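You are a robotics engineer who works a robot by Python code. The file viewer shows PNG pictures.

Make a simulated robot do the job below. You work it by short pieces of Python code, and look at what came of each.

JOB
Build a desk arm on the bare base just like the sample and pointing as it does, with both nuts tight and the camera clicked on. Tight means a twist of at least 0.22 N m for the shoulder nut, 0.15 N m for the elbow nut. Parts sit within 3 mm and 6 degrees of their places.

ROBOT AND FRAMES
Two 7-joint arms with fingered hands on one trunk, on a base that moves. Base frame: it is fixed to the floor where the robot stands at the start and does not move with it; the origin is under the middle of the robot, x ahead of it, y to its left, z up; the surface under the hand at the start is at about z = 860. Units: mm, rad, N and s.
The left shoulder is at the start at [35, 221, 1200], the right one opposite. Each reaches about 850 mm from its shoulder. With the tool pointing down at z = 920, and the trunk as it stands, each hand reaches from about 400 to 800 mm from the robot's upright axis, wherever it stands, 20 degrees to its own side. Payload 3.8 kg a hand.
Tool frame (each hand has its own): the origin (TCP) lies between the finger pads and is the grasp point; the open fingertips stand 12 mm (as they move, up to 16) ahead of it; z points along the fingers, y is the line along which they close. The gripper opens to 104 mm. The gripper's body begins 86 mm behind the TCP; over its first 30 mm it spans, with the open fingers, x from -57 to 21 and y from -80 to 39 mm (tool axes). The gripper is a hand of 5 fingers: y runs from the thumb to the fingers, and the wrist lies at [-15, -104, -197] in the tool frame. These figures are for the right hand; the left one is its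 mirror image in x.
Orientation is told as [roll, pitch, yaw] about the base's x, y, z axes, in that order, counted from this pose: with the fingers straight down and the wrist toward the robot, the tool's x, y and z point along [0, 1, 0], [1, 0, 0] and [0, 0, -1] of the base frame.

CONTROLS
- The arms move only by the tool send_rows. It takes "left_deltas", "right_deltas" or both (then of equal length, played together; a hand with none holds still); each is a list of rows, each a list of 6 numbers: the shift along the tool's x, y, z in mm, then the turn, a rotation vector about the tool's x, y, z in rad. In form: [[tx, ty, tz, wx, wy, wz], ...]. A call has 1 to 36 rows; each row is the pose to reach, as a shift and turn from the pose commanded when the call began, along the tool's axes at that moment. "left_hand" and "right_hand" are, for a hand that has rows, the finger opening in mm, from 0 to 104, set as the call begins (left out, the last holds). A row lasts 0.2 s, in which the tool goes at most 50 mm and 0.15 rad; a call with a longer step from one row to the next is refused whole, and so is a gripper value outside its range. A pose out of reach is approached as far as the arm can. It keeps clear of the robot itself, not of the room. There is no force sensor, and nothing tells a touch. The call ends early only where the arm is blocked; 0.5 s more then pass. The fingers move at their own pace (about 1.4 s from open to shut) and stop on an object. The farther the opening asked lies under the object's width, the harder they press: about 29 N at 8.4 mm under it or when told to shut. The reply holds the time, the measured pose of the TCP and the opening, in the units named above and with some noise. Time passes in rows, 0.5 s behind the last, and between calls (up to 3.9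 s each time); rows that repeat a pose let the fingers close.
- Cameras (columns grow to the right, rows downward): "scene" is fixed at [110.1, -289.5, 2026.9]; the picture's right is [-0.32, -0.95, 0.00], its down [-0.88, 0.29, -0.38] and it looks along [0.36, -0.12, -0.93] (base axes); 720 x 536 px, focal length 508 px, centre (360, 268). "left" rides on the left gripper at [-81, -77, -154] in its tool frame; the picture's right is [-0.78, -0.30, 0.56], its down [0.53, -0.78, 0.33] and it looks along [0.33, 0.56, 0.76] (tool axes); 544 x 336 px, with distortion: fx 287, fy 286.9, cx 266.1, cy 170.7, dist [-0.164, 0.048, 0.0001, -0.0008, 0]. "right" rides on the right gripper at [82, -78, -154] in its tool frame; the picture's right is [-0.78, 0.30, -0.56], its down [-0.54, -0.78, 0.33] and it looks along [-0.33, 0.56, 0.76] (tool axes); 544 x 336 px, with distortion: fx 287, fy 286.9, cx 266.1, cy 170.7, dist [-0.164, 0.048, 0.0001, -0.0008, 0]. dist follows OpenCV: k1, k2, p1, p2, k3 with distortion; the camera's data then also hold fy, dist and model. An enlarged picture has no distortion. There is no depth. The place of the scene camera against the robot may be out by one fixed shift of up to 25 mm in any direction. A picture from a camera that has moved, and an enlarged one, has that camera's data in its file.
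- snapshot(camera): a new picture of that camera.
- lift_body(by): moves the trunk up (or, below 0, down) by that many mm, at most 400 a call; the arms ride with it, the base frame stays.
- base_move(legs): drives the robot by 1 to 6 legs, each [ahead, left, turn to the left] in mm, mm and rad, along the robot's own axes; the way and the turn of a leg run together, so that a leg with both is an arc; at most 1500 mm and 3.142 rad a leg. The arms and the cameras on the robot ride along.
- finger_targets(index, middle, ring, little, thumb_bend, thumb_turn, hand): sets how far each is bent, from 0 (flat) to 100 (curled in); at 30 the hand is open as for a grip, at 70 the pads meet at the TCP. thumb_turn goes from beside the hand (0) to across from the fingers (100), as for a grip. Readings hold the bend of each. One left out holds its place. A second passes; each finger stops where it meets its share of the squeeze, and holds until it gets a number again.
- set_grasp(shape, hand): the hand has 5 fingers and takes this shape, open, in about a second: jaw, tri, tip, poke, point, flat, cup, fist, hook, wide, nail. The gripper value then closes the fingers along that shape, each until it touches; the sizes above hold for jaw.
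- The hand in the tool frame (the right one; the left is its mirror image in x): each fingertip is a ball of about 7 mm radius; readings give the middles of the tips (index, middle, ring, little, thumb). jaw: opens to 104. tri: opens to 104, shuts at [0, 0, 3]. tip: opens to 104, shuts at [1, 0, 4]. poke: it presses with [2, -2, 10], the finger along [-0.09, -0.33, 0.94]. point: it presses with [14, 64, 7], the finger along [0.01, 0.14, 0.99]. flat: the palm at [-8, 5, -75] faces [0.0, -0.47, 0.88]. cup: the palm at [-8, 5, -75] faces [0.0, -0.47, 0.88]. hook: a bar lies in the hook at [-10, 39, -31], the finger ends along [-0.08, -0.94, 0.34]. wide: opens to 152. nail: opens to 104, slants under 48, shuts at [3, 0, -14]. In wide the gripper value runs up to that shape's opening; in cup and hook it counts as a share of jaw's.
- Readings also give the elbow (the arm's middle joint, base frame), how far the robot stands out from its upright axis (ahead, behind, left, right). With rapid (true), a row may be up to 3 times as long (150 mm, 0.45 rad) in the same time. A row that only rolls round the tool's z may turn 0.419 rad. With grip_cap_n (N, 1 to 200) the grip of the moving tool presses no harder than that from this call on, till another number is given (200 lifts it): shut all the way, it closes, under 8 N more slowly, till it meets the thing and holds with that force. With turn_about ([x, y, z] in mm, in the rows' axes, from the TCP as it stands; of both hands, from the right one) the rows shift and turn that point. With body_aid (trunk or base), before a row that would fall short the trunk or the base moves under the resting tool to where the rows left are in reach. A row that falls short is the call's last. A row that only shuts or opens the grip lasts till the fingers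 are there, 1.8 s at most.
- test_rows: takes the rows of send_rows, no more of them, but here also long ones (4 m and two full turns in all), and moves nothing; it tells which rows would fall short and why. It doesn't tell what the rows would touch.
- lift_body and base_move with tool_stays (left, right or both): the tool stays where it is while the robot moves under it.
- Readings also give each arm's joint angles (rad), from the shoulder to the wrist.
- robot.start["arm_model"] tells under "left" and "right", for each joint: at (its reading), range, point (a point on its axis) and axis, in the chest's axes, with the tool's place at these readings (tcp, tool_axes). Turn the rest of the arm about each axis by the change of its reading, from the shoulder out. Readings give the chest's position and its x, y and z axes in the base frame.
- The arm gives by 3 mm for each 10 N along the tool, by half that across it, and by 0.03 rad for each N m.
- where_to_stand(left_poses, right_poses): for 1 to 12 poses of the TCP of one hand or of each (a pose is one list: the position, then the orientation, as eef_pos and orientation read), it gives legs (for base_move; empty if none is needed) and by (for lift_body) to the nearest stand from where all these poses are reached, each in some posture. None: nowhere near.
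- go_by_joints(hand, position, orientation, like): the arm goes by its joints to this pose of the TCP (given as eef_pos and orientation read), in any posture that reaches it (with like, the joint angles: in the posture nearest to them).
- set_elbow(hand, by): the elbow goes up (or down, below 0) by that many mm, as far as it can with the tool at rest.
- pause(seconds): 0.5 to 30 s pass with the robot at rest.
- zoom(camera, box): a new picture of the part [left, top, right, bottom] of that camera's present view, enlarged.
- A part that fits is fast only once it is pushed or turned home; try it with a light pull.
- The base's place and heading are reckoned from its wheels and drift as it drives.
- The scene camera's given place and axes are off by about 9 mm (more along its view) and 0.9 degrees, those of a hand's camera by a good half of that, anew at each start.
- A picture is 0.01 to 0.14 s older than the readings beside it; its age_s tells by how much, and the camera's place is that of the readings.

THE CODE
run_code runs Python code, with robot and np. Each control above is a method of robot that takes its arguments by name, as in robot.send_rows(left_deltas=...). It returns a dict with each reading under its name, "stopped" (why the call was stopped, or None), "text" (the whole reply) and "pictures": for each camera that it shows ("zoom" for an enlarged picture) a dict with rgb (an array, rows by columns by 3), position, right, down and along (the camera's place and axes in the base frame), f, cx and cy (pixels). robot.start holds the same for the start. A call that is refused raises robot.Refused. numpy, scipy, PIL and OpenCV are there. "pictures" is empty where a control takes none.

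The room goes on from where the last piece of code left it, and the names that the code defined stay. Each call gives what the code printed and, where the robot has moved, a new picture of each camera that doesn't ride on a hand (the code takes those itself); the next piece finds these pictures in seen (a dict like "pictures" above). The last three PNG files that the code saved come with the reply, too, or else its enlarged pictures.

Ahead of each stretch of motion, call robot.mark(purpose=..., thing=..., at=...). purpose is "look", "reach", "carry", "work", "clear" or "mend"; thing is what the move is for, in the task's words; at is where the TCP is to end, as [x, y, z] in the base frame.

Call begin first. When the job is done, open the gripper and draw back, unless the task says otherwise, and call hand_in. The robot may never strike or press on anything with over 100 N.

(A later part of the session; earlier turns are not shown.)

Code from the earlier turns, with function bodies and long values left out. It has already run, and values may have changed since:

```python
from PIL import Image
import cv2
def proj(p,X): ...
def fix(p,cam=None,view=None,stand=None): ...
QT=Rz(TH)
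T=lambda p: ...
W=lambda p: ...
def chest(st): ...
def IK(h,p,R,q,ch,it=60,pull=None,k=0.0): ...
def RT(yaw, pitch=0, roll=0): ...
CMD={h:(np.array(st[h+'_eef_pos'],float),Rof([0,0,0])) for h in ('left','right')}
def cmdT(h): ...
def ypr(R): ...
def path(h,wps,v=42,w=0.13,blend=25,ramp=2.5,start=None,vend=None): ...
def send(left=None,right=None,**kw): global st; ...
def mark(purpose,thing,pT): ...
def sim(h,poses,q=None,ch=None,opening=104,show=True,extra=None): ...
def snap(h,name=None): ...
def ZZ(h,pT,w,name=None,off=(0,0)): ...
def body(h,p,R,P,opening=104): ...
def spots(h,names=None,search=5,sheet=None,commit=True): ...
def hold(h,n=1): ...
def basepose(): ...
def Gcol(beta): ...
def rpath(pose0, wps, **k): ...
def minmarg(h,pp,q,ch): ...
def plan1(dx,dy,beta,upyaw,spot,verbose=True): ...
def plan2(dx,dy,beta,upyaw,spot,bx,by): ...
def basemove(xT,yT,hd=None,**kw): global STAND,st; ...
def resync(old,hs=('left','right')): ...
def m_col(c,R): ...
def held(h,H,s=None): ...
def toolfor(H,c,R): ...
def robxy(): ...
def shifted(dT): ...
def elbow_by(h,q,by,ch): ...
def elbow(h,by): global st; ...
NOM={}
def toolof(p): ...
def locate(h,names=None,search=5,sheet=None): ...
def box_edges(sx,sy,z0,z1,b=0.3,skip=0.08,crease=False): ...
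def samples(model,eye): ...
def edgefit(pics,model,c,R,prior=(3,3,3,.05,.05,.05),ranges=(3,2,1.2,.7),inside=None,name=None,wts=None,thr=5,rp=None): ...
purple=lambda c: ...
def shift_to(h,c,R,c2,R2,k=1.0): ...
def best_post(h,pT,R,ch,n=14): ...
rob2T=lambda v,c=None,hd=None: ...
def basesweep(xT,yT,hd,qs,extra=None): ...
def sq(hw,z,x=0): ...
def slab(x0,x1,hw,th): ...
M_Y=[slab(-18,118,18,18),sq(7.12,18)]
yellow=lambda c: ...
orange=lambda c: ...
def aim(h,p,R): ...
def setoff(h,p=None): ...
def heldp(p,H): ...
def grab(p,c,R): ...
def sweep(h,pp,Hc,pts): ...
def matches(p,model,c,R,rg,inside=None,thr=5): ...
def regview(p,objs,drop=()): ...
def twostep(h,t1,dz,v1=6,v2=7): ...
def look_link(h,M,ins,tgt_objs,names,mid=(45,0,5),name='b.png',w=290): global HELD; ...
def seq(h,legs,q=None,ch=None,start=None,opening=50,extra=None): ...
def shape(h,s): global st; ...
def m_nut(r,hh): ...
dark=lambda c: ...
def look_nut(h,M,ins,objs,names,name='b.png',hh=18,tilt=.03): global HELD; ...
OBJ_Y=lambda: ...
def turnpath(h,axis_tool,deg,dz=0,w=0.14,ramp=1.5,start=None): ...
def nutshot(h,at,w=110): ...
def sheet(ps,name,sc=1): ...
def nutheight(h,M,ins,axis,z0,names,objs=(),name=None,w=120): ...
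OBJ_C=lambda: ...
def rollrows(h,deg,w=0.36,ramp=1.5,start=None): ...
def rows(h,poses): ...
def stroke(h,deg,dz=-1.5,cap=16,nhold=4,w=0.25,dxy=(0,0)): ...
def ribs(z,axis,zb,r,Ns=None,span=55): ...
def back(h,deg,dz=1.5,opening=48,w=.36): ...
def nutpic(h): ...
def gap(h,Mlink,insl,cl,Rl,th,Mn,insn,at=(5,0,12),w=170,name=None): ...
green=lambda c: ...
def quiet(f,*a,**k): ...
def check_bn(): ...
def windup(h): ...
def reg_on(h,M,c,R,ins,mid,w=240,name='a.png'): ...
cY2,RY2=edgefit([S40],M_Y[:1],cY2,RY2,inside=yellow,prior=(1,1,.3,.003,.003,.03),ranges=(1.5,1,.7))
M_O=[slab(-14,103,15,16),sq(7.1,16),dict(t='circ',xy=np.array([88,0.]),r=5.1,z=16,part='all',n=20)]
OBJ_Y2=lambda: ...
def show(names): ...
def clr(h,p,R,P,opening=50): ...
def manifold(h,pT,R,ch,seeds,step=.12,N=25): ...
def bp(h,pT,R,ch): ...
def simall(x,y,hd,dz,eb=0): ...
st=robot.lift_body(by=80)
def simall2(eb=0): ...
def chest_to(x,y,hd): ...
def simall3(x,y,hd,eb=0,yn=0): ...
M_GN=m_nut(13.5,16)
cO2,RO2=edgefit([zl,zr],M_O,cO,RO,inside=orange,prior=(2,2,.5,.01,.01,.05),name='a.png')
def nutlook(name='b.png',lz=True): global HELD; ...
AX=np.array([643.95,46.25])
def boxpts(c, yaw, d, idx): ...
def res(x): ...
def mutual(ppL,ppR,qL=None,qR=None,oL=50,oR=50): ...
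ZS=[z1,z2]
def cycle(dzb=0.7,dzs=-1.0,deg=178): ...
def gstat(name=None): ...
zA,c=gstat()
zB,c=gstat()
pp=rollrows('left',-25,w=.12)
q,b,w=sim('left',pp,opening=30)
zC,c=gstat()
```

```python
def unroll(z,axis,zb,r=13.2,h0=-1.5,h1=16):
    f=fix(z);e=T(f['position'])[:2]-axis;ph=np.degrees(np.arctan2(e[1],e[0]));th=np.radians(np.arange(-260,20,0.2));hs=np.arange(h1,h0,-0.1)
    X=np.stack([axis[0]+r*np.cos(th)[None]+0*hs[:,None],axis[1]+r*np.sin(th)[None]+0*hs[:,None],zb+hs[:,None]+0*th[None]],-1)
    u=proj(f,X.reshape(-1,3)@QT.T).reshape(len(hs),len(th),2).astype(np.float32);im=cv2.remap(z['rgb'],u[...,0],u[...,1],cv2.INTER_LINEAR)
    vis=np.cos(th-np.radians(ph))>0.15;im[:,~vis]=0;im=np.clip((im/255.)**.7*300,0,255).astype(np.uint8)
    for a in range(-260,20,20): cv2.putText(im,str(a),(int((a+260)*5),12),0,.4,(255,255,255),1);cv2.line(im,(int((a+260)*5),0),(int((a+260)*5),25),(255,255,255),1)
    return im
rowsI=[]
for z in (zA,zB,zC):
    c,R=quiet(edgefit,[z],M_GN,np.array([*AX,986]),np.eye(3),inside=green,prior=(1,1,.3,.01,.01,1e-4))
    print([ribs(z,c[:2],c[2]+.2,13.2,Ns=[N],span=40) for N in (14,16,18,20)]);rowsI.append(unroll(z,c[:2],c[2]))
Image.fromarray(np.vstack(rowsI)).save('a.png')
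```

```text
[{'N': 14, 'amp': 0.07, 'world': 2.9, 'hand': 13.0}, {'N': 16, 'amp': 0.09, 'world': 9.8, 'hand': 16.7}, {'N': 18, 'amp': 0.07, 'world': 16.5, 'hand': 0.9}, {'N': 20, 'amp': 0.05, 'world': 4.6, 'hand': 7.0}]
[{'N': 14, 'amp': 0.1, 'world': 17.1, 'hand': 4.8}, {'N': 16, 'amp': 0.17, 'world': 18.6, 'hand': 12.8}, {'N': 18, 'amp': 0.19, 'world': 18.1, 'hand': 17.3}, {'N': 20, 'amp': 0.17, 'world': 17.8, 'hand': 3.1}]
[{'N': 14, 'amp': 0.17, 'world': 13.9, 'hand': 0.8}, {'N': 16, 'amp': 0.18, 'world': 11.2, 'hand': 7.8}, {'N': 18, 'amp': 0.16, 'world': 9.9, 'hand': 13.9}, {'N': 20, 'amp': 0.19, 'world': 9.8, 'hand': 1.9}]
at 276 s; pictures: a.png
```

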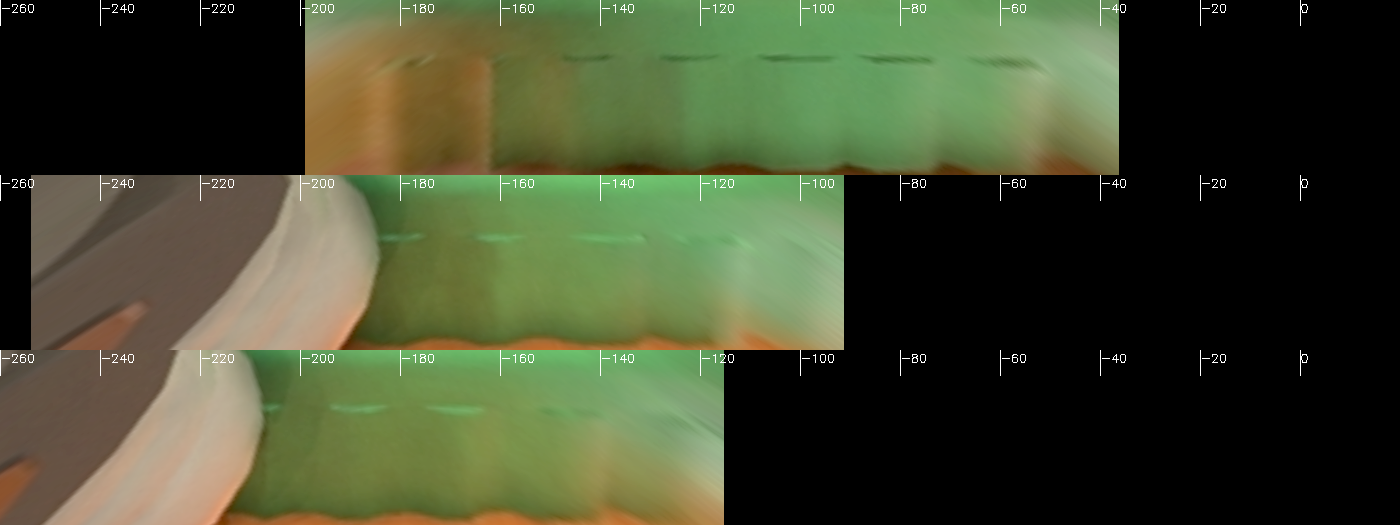

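```python
def phase(z):
    c,R=quiet(edgefit,[z],M_GN,np.array([*AX,986]),np.eye(3),inside=green,prior=(1,1,.3,.01,.01,1e-4))
    print(ribs(z,c[:2],c[2]+.2,13.2,Ns=[18],span=40));return unroll(z,c[:2],c[2])
def more(deg):
    pp=rollrows('left',-deg,w=.1,ramp=1);q,b,w=sim('left',pp,opening=30,show=False);assert b['sign'][0]>15
    send(left=pp);print(st['left_fingertips']);z,c=gstat();rowsI.append(phase(z));return z
zD=more(12)
Image.fromarray(np.vstack(rowsI[-3:])).save('a.png');sheet([zC,zD],'b.png',1.6)
```

```text
left at [ 647.4   42.1 1001.6] ypr [-77.1  -0.2   0.1] off [ 1.7 -3.1  3.3] [-3. -4.  1.] open 6.6 elbow [ 356.5  306.8 1238. ] q [1.4, 0.813, -1.531, 1.604, 1.929, -1.018, -0.915]
[[-8.6, 10.1, 3.7], [10.2, 10.1, 4.7], [25.0, -4.1, -65.4], [37.2, -5.7, -69.6], [11.2, 3.9, -4.4]]
nut [643.97, 46.35, 986.44] in tool [-3.9 -8.  16.2] windup [0.6, 5.2, 1.3] tool [ 649.7   39.5 1002.6] [-75.6   0.2   0.1]
{'N': 18, 'amp': 0.1, 'world': 12.5, 'hand': 8.1}
at 277 s; pictures: scene, a.png, b.png
```

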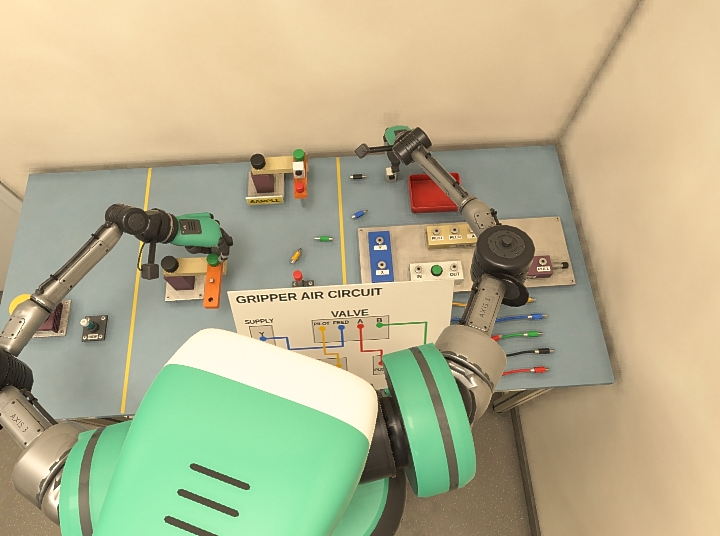

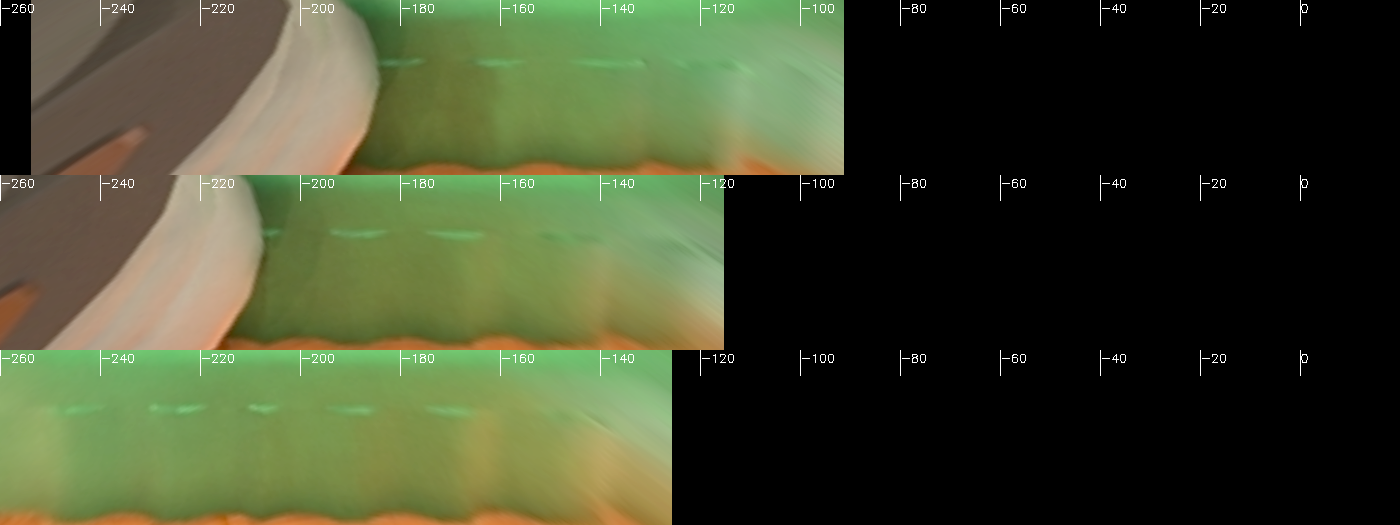

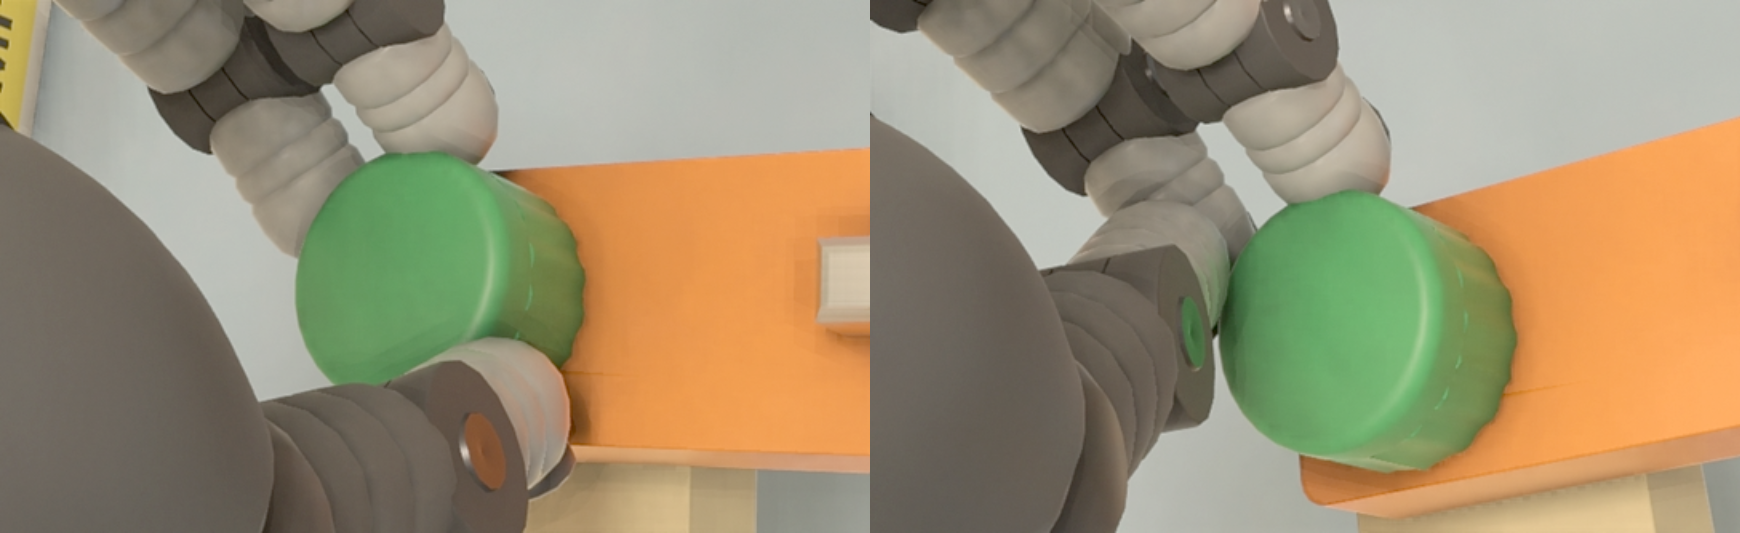

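```python
mark('mend','green elbow nut',(644,46,1007))
p0,R0=CMD['left']
send(left=[(p0+[0,0,5],R0),(p0+[0,0,9],R0),(p0+[0,0,9],R0)],left_hand=38);print(st['left_fingertips'])
zE,c=gstat('b.png');rowsI.append(phase(zE));Image.fromarray(np.vstack(rowsI[-3:])).save('a.png')
zz,n=gap('left',M_O,orange,cO2,RO2,16,M_GN,green,at=(40,0,12),w=260,name='b.png')
```

```text
left at [ 645.4   47.  1006.9] ypr [-77.1   0.2  -0.2] off [-0.2  1.8 -0.4] [2. 2. 1.] open 38.7 elbow [ 354.   308.8 1236.7] q [1.407, 0.824, -1.525, 1.611, 1.93, -1.038, -0.911]
[[-9.3, 26.2, 4.4], [8.9, 25.6, 4.0], [25.2, -7.0, -55.5], [36.4, -8.1, -61.6], [-0.8, -29.5, 3.6]]
nut [643.89, 46.17, 986.37] in tool [-0.5 -1.5 21.7] windup [0.6, 1.3, 0.2] tool [ 644.7   44.7 1008.1] [-76.7   0.2  -0.1]
{'N': 18, 'amp': 0.13, 'world': 13.3, 'hand': 10.0}
edgefit [89] inl 82 rms 0.18 sd [0.11, 0.19, 0.52, 0.2, 0.22, 0.13]
  at [644.44, 46.1, 969.51] ypr [179.27, 1.02, 0.08]
edgefit [37] inl 36 rms 0.11 sd [0.06, 0.06, 0.24, 0.11, 0.11, 0.01]
  at [644.15, 46.12, 986.14] ypr [-0.0, -0.01, 0.01]
GAP 0.64
at 278 s; pictures: scene, a.png, c.png, b.png
```

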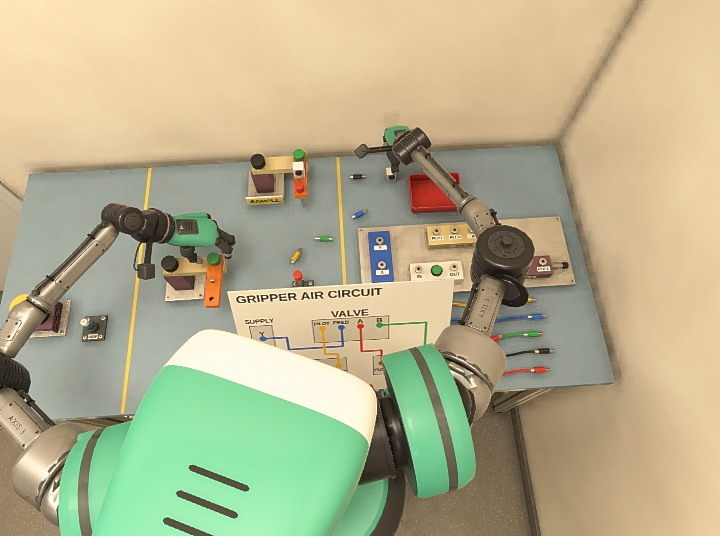

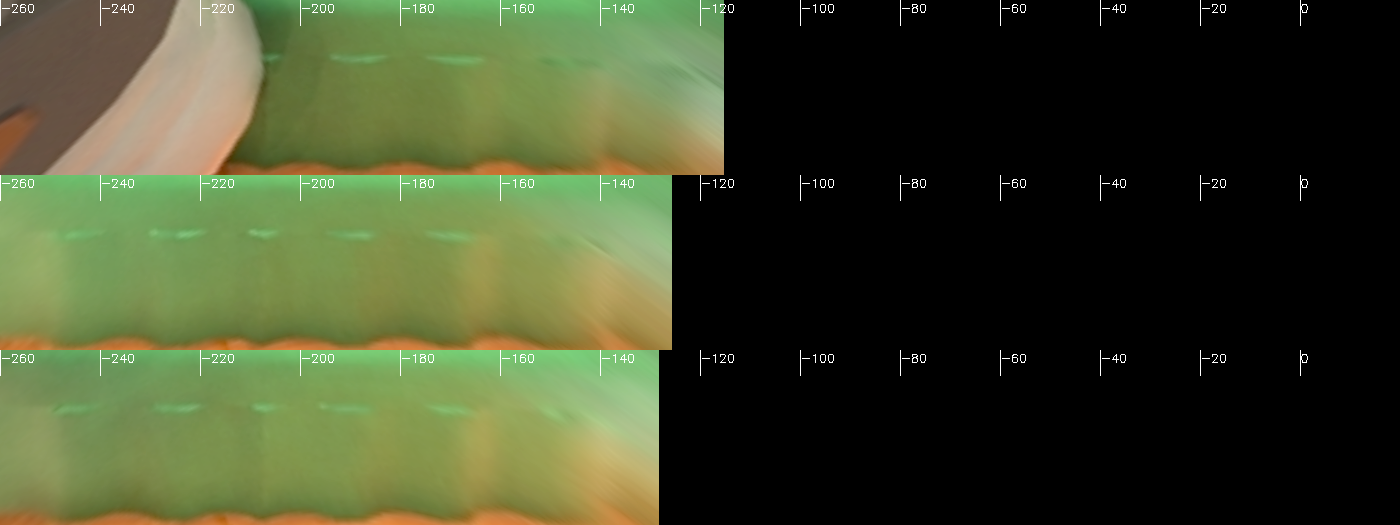

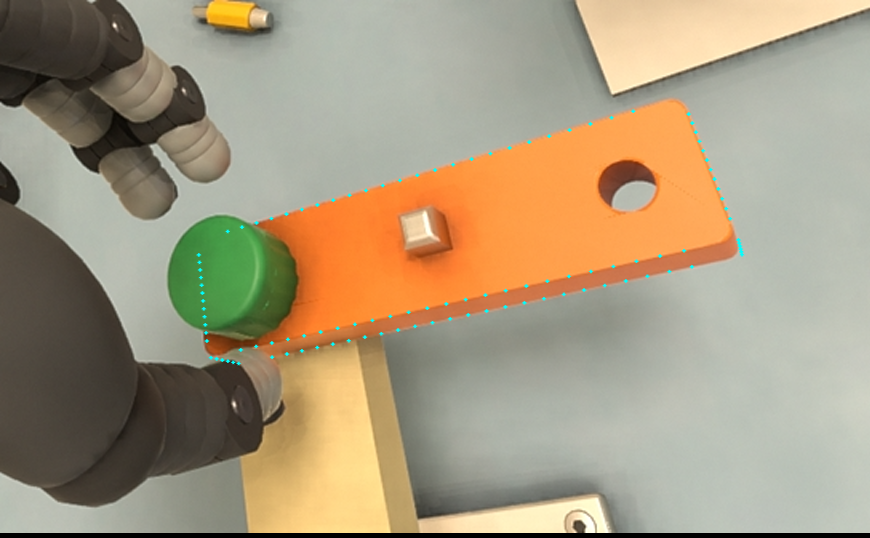

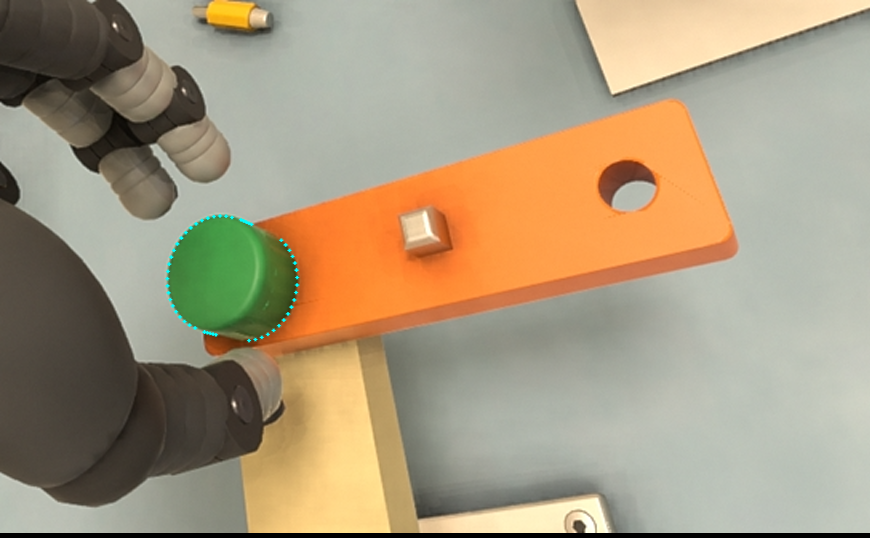

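```python
s=ZZ('scene',(610,46,975),120);zl=ZZ('left',(600,46,980),260)
edgefit([zl,s],M_O,cO2,RO2,inside=orange,prior=(2,2,.6,.03,.03,.05));edgefit([s],M_O,cO2,RO2,inside=orange,prior=(2,2,.3,.03,.03,.05))
mark('work','green elbow nut',(644,46,998))
p0,R0=CMD['left'];t1=p0+R0@np.array([-0.5,-0.3,0])+[0,0,-9.8]
send(left=[(p0+(t1-p0)*.5,R0),(t1,R0)])
stroke('left',-14,dz=-0.3,cap=16,nhold=4,w=.1)
zF,c=gstat();rowsI.append(phase(zF));Image.fromarray(np.vstack(rowsI[-3:])).save('a.png');sheet([zE,zF],'b.png',1.6)
```

```text
edgefit [108, 125] inl 197 rms 0.2 sd [0.13, 0.12, 0.29, 0.38, 0.28, 0.09]
  at [644.03, 45.73, 968.57] ypr [178.81, -0.3, 0.02]
edgefit [123] inl 114 rms 0.11 sd [0.52, 0.19, 0.3, 0.53, 0.66, 0.22]
  at [643.94, 45.51, 969.18] ypr [178.41, 0.57, -0.43]
left at [644.3  44.8 997.8] ypr [-77.1   0.2  -0.2] off [-0.8 -0.6  0.3] [2. 2. 1.] open 38.0 elbow [ 355.6  309.9 1236.4] q [1.391, 0.817, -1.527, 1.6, 1.923, -1.026, -0.918]
left at [644.2  45.3 996.4] ypr [-91.   -0.1   0.1] off [-0.9 -0.  -0.8] [-2. -2.  1.] open 18.9 elbow [ 373.8  291.9 1228.2] q [1.368, 0.738, -1.484, 1.473, 2.004, -1.194, -1.192]
[[-9.0, 15.0, 3.8], [9.1, 12.7, 3.6], [24.5, -3.2, -66.2], [37.1, -5.4, -70.0], [-2.8, -19.5, 3.4]]
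nut [643.93, 46.29, 986.2] in tool [-1.7 -1.8 11.9] windup [0.9, 1.0, 2.9] tool [645.6  44.5 998.1] [-90.5  -0.   -0.2]
{'N': 18, 'amp': 0.13, 'world': 15.6, 'hand': 6.1}
at 282 s; pictures: scene, a.png, b.png
```

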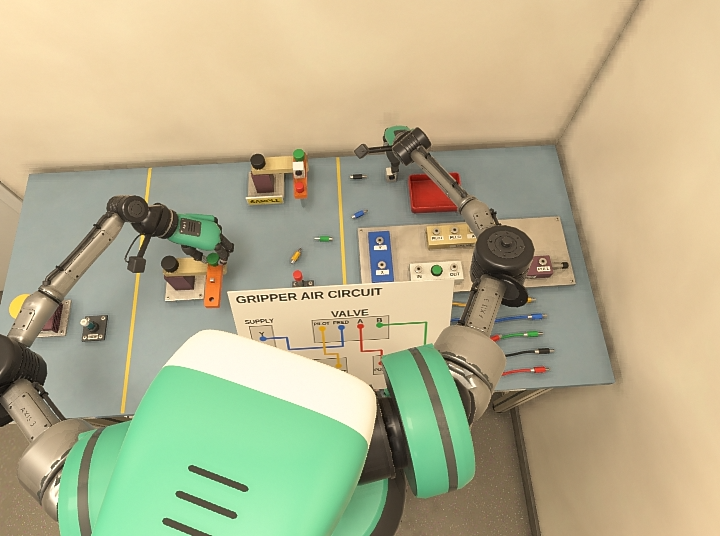

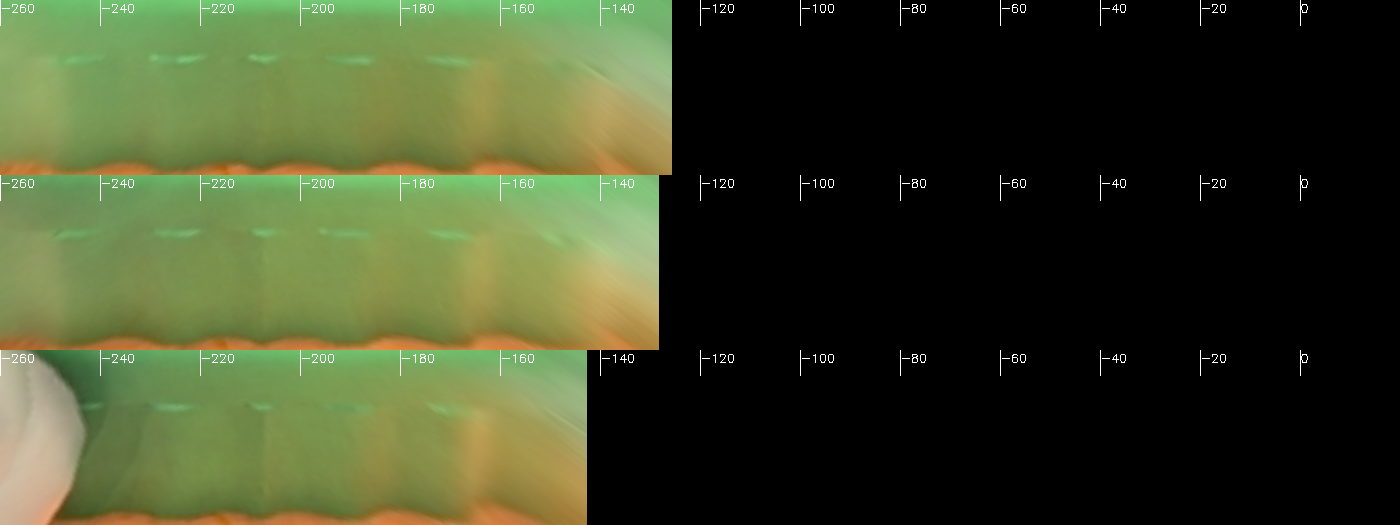

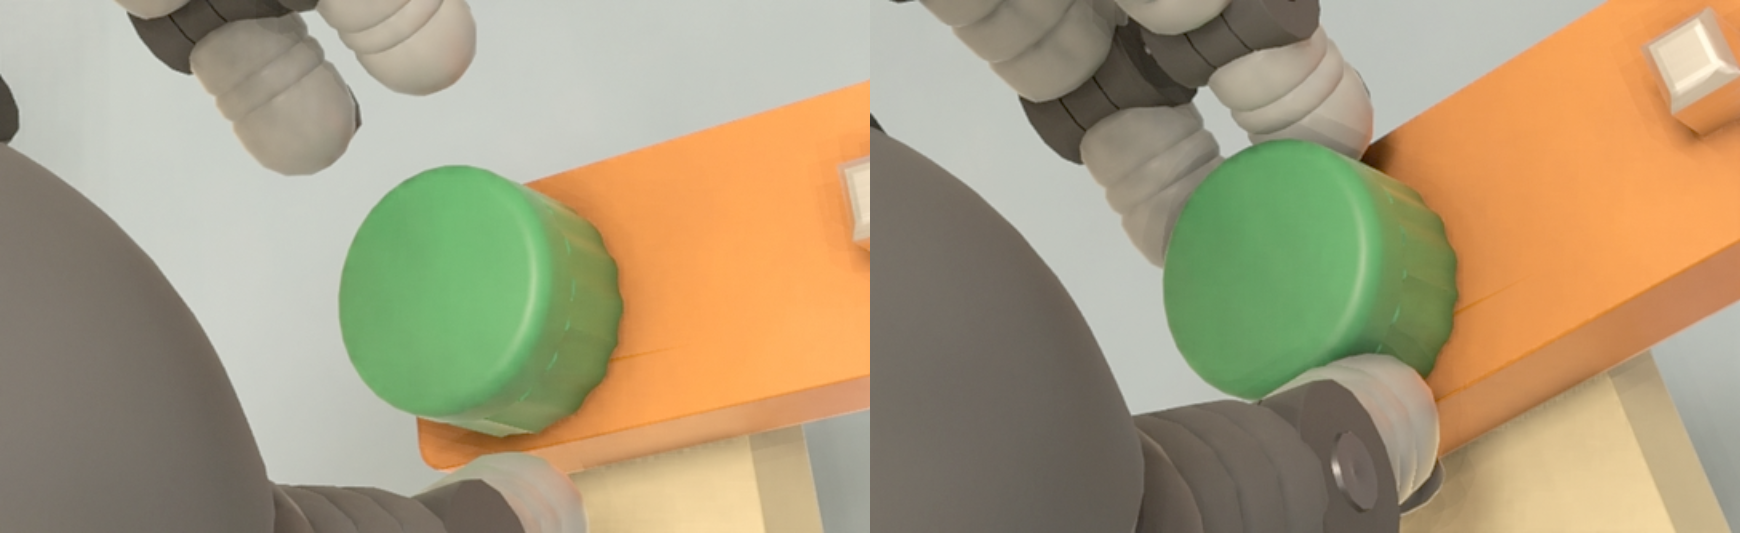

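```python
zG=more(14)
Image.fromarray(np.vstack(rowsI[-3:])).save('a.png');sheet([zF,zG],'b.png',1.6);print(st['left_bend'])
```

```text
left at [644.6  45.3 996.4] ypr [-104.6    0.     0. ] off [-0.5 -0.  -0.8] [-0. -1.  8.] open 17.4 elbow [ 392.   275.3 1228.3] q [1.377, 0.648, -1.484, 1.346, 2.047, -1.354, -1.428]
[[-8.6, 16.0, 4.3], [9.3, 11.9, 4.0], [26.6, -4.4, -65.8], [37.1, -5.4, -70.0], [-4.4, -19.6, 3.0]]
nut [644.02, 46.39, 986.22] in tool [-3.1 -1.4 11.5] windup [8.3, 9.1, 6.8] tool [646.8  44.2 997.7] [-103.7    0.3   -0.3]
{'N': 18, 'amp': 0.13, 'world': 12.1, 'hand': 15.8}
[63.0, 67.0, 100.0, 100.0, 61.0, 100.0]
at 283 s; pictures: scene, a.png, b.png
```

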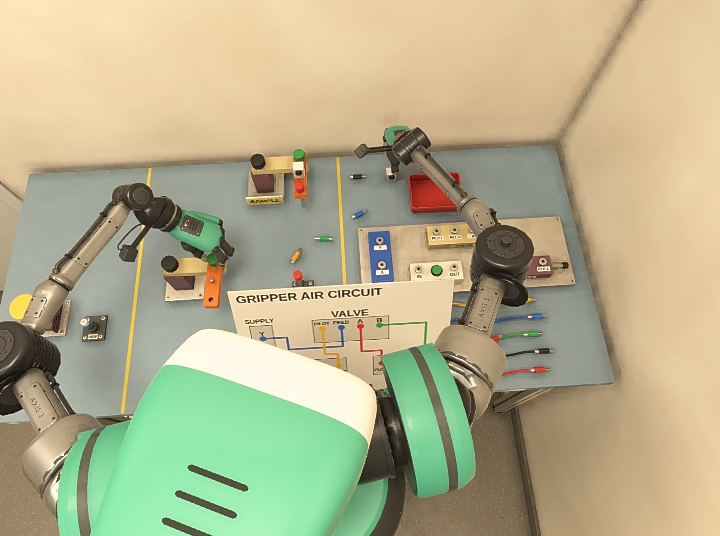

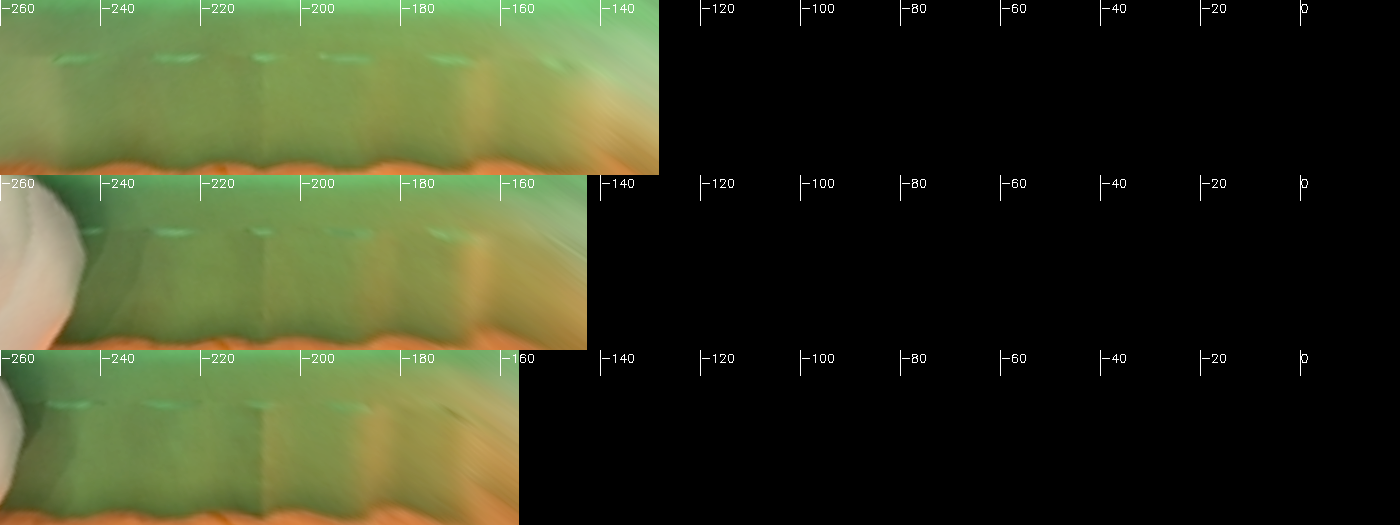

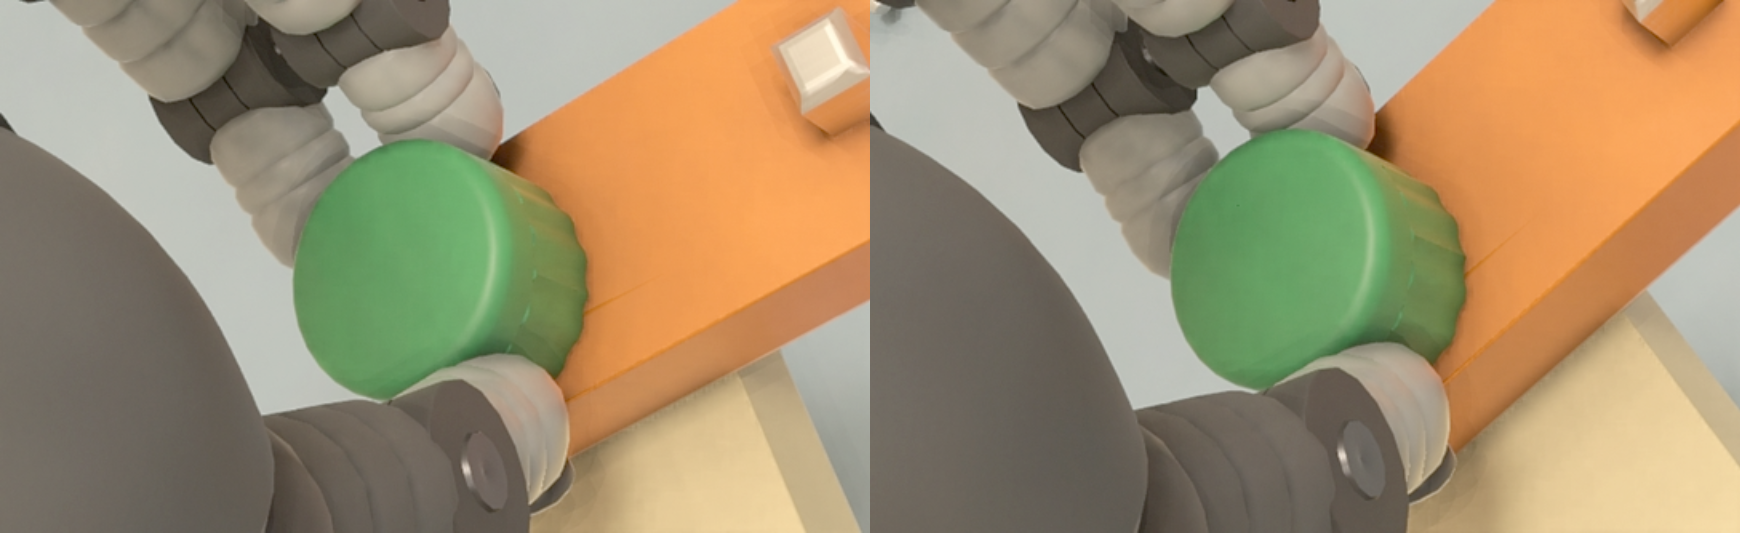

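```python
def relrot(pa,pb,mask=None):
    """camera turn between two hand pictures, from the far background"""
    ga,gb=[cv2.cvtColor(p['rgb'],cv2.COLOR_RGB2GRAY) for p in (pa,pb)];m=np.zeros_like(ga);m[:,300:]=255;m[:110,:]=255
    k=cv2.goodFeaturesToTrack(ga,150,.01,6,mask=m);k2,ok,_=cv2.calcOpticalFlowPyrLK(ga,gb,k,None,winSize=(15,15));return k[ok[:,0]==1,0],k2[ok[:,0]==1,0]
def yawpic():
    p=snap('left');quiet(spots,'left',['bFL','bFR','bNL','bNR','phs'],3.5)
    quiet(regview,p,[(ZZ('left',(615,46,980),240),M_O,cO2,RO2,orange),(ZZ('left',cY2+RY2@[60,0,10],240),M_Y[:1],cY2,RY2,lambda c:yellow(c) and not orange(c))])
    pt,Rt=toolof(p);return pt,ypr(Rt),np.array(st['left_joint angles']),np.array(st['left_orientation'])
A0=yawpic()
send(left=hold('left',2),left_hand=34)
A1=yawpic();print(A0,A1);print('turn mrad',np.radians(A1[1]-A0[1])*1000,'shift',A1[0]-A0[0],(A1[2]-A0[2]).round(3).tolist(),(A1[3]-A0[3]).round(3).tolist())
zH,c=gstat();rowsI.append(phase(zH));Image.fromarray(np.vstack(rowsI[-3:])).save('a.png');print(st['left_fingertips'])
```

```text
left at [644.1  45.4 996.9] ypr [-105.1    0.     0.1] off [-1.   0.  -0.3] [-1. -2. -1.] open 32.5 elbow [ 392.2  274.5 1230.6] q [1.377, 0.644, -1.484, 1.34, 2.049, -1.361, -1.435]
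(array([646.8,  44.2, 997.7]), array([-103.7,    0.3,   -0.3]), array([ 1.4,  0.6, -1.5,  1.3,  2. , -1.4, -1.4]), array([ 0. ,  0. , -2.1])) (array([645.4,  44.1, 998. ]), array([-104.6,    0.3,   -0.2]), array([ 1.4,  0.6, -1.5,  1.3,  2. , -1.4, -1.4]), array([ 0. ,  0. , -2.1]))
turn mrad [-15.5  -0.1   2.2] shift [-1.4 -0.1  0.3] [0.0, -0.004, 0.0, -0.006, 0.002, -0.007, -0.007] [0.001, 0.0, -0.009]
nut [643.97, 46.26, 986.03] in tool [-1.9 -1.6 12. ] windup [-0.7, -0.1, -0.8] tool [645.4  44.2 998. ] [-104.6    0.2   -0.2]
{'N': 18, 'amp': 0.18, 'world': 13.7, 'hand': 18.3}
[[-9.3, 23.8, 3.8], [9.1, 24.0, 4.1], [24.7, -7.4, -56.4], [37.1, -7.8, -61.4], [-0.5, -25.0, 2.8]]
at 285 s; pictures: scene, a.png
```

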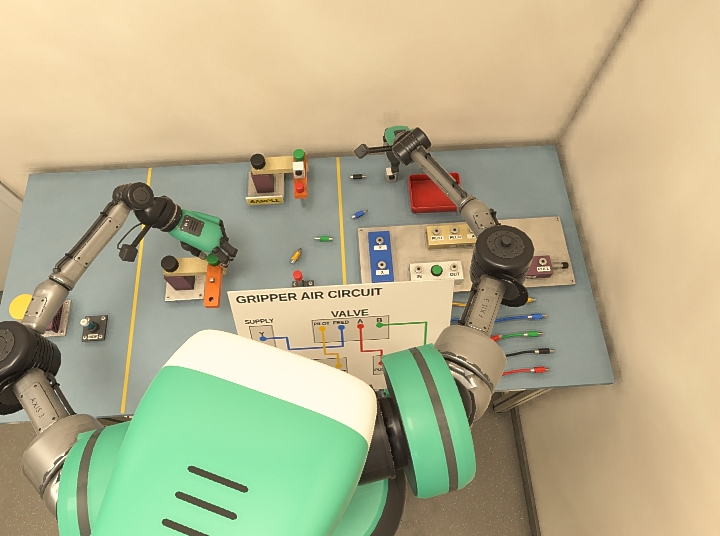

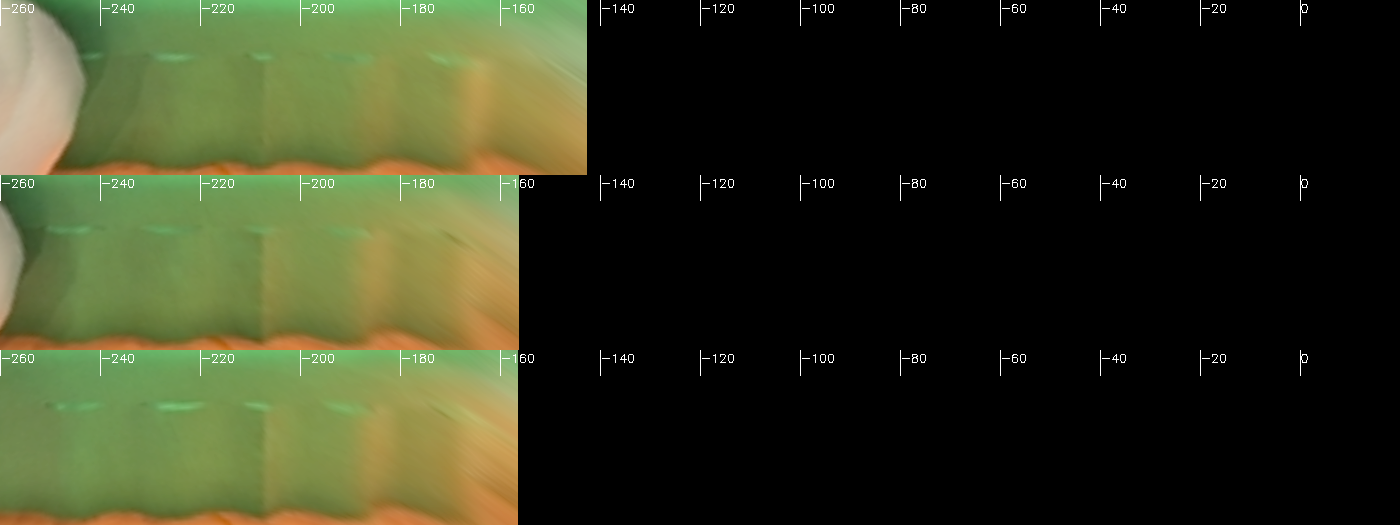

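```python
p0,R0=CMD['left'];d=T(R0@np.array([-1.3,-0.5,0]))
stroke('left',-26,dz=-0.2,cap=27,nhold=4,w=.13,dxy=d[:2])
zI,c=gstat();rowsI.append(phase(zI));Image.fromarray(np.vstack(rowsI[-3:])).save('a.png');sheet([zH,zI],'b.png',1.6);A0=yawpic()
```

```text
left at [645.1  43.7 998.1] ypr [-130.8   -0.2    0.1] off [ 1.1 -2.5  1.1] [-3. -0.  5.] open 12.6 elbow [ 425.9  230.2 1229.3] q [1.407, 0.468, -1.506, 1.115, 2.053, -1.644, -1.838]
[[-13.1, 15.1, 4.1], [9.8, 10.2, 3.2], [24.6, -5.1, -65.3], [37.8, -6.2, -70.3], [-6.2, -16.8, 3.5]]
nut [644.05, 46.26, 985.92] in tool [-4.5 -0.6 11.3] windup [5.1, 6.9, 7.7] tool [647.2  42.9 997.2] [-129.4   -0.    -0.2]
{'N': 18, 'amp': 0.25, 'world': 12.6, 'hand': 2.0}
at 287 s; pictures: scene, a.png, b.png
```

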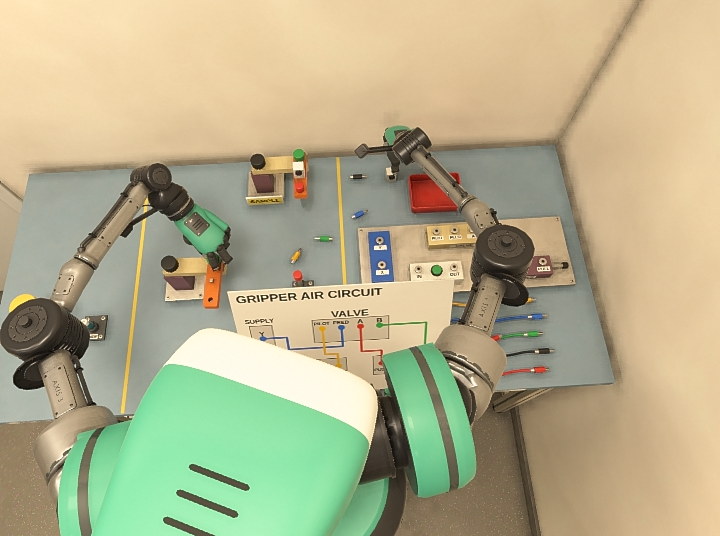

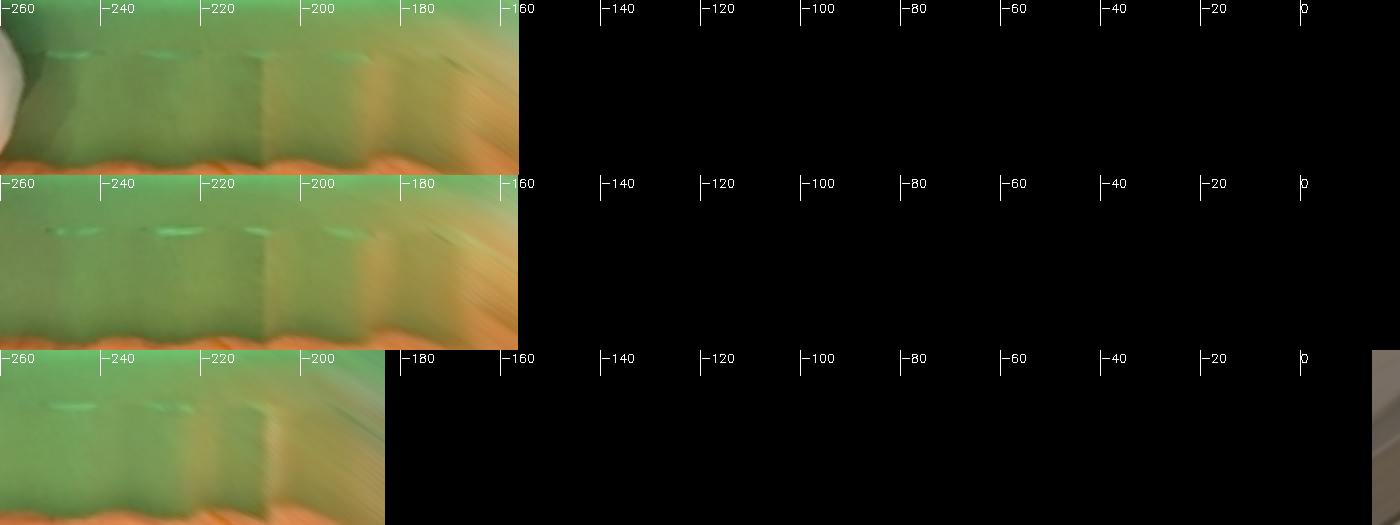

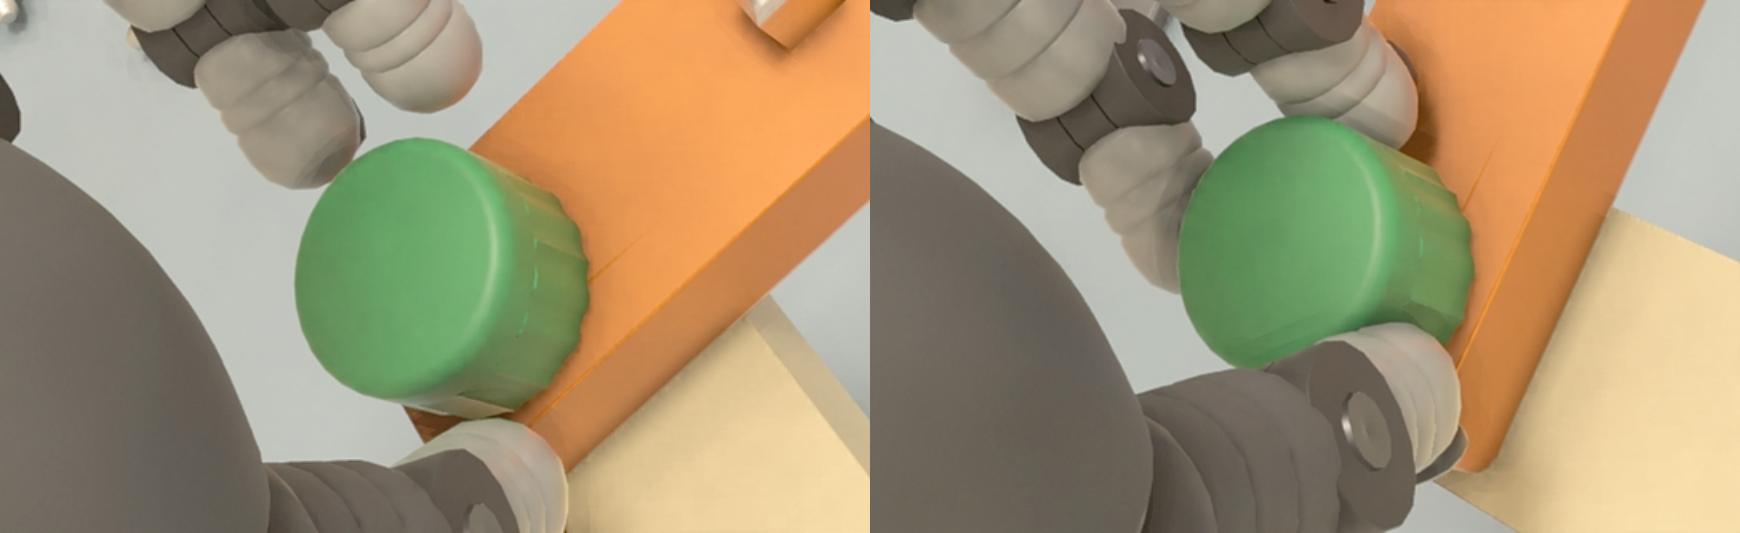

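```python
def camof(h,pT,R): 
    Rg=R@NOM[h][1];return pT+T(R@NOM[h][0]),Rg
def seeit(h,pT,R,X,other=None):
    o,Rg=camof(h,np.array(pT,float),R);c=(W(X)-W(o))@Rg;uv=c[:2]/c[2]*287+[266,171];out=[uv.round().tolist(),'dist',round(np.linalg.norm(c)),'elev',round(np.degrees(np.arcsin((o[2]-X[2])/np.linalg.norm(c))))]
    if other is not None:
        a,b=W(o),W(X);d=(b-a)/np.linalg.norm(b-a);B=other[other[:,4]<6];t=np.clip((B[:,:3]-a)@d,0,np.linalg.norm(b-a));out+=['free',round((np.linalg.norm(a+t[:,None]*d-B[:,:3],axis=1)-B[:,3]).min())]
    return out
ch=chest(st);qq,_,_,PR=IK('right',W((597,46,1012)),RT(0),np.array([1.73,0.01,-1.89,1.68,1.04,-1.46,1.97]),ch);BR=body('right',W((597,46,1012)),RT(0),PR,40)
for pT,yw in [((680,240,1080),-110),((680,270,1050),-110),((660,280,1040),-105),((690,270,1030),-115)]:
    ql,_,_,PL=IK('left',W(pT),RT(yw),np.array(st['left_joint angles']),ch);A=body('left',W(pT),RT(yw),PL,50)
    print(pT,yw,seeit('left',pT,RT(yw),np.array([597,46,992.]),BR),'mutual',int((np.linalg.norm(A[:,None,:3]-BR[None,:,:3],axis=2)-A[:,None,3]-BR[None,:,3]).min()),ql.round(2).tolist())
pc,Rc=cmdT('left');s0=(CMD['left'][0]+[0,0,1],CMD['left'][1])
ppL=[s0,s0]+path('left',[(pc+[0,0,55],Rc),((670,200,1075),RT(-115)),((680,270,1055),RT(-110))],start=s0,blend=18,v=36)
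sim('left',ppL,opening=44,extra={'bn':(np.array([644.6,146]),18,990)})
mark('clear','green elbow nut',(680,270,1055))
send(left=ppL,left_hand=42)
snap('left','a.png');ZZ('scene',(610,70,975),130,'b.png')
```

```text
(680, 240, 1080) -110 [[262.0, 88.0], 'dist', 382, 'elev', 39, 'free', 58] mutual 102 [1.56, 0.59, -1.46, 0.66, 2.08, -1.87, -1.95]
(680, 270, 1050) -110 [[236.0, 66.0], 'dist', 389, 'elev', 33, 'free', 65] mutual 71 [1.53, 0.49, -1.49, 0.37, 2.04, -1.91, -2.14]
(660, 280, 1040) -105 [[230.0, 60.0], 'dist', 387, 'elev', 31, 'free', 67] mutual 123 [1.48, 0.7, -1.46, 0.7, 2.08, -1.8, -1.97]
(690, 270, 1030) -115 [[218.0, 61.0], 'dist', 384, 'elev', 30, 'free', 68] mutual 67 [1.45, 0.49, -1.28, 0.44, 1.83, -1.9, -2.19]
left 13 rows; miss 0.5 {'sign': (100, 'finger', 3), 'wallR': (813, 'palm', 2), 'wallB': (208, 'wrist', 11), 'bn': (54, 'finger', 0)} elbow [ 437.   210.7 1267.9] q [1.55, 0.38, -1.5, 0.19, 2.02, -1.95, -2.22]
left at [ 678.8  268.1 1054.5] ypr [-110.1   -0.1    0.1] off [-1.2 -1.9 -0.5] [-1. -1. -1.] open 41.1 elbow [ 443.   205.4 1266.1] q [1.548, 0.36, -1.477, 0.15, 1.984, -1.963, -2.239]
at 292 s; pictures: scene, a.png, b.png
```

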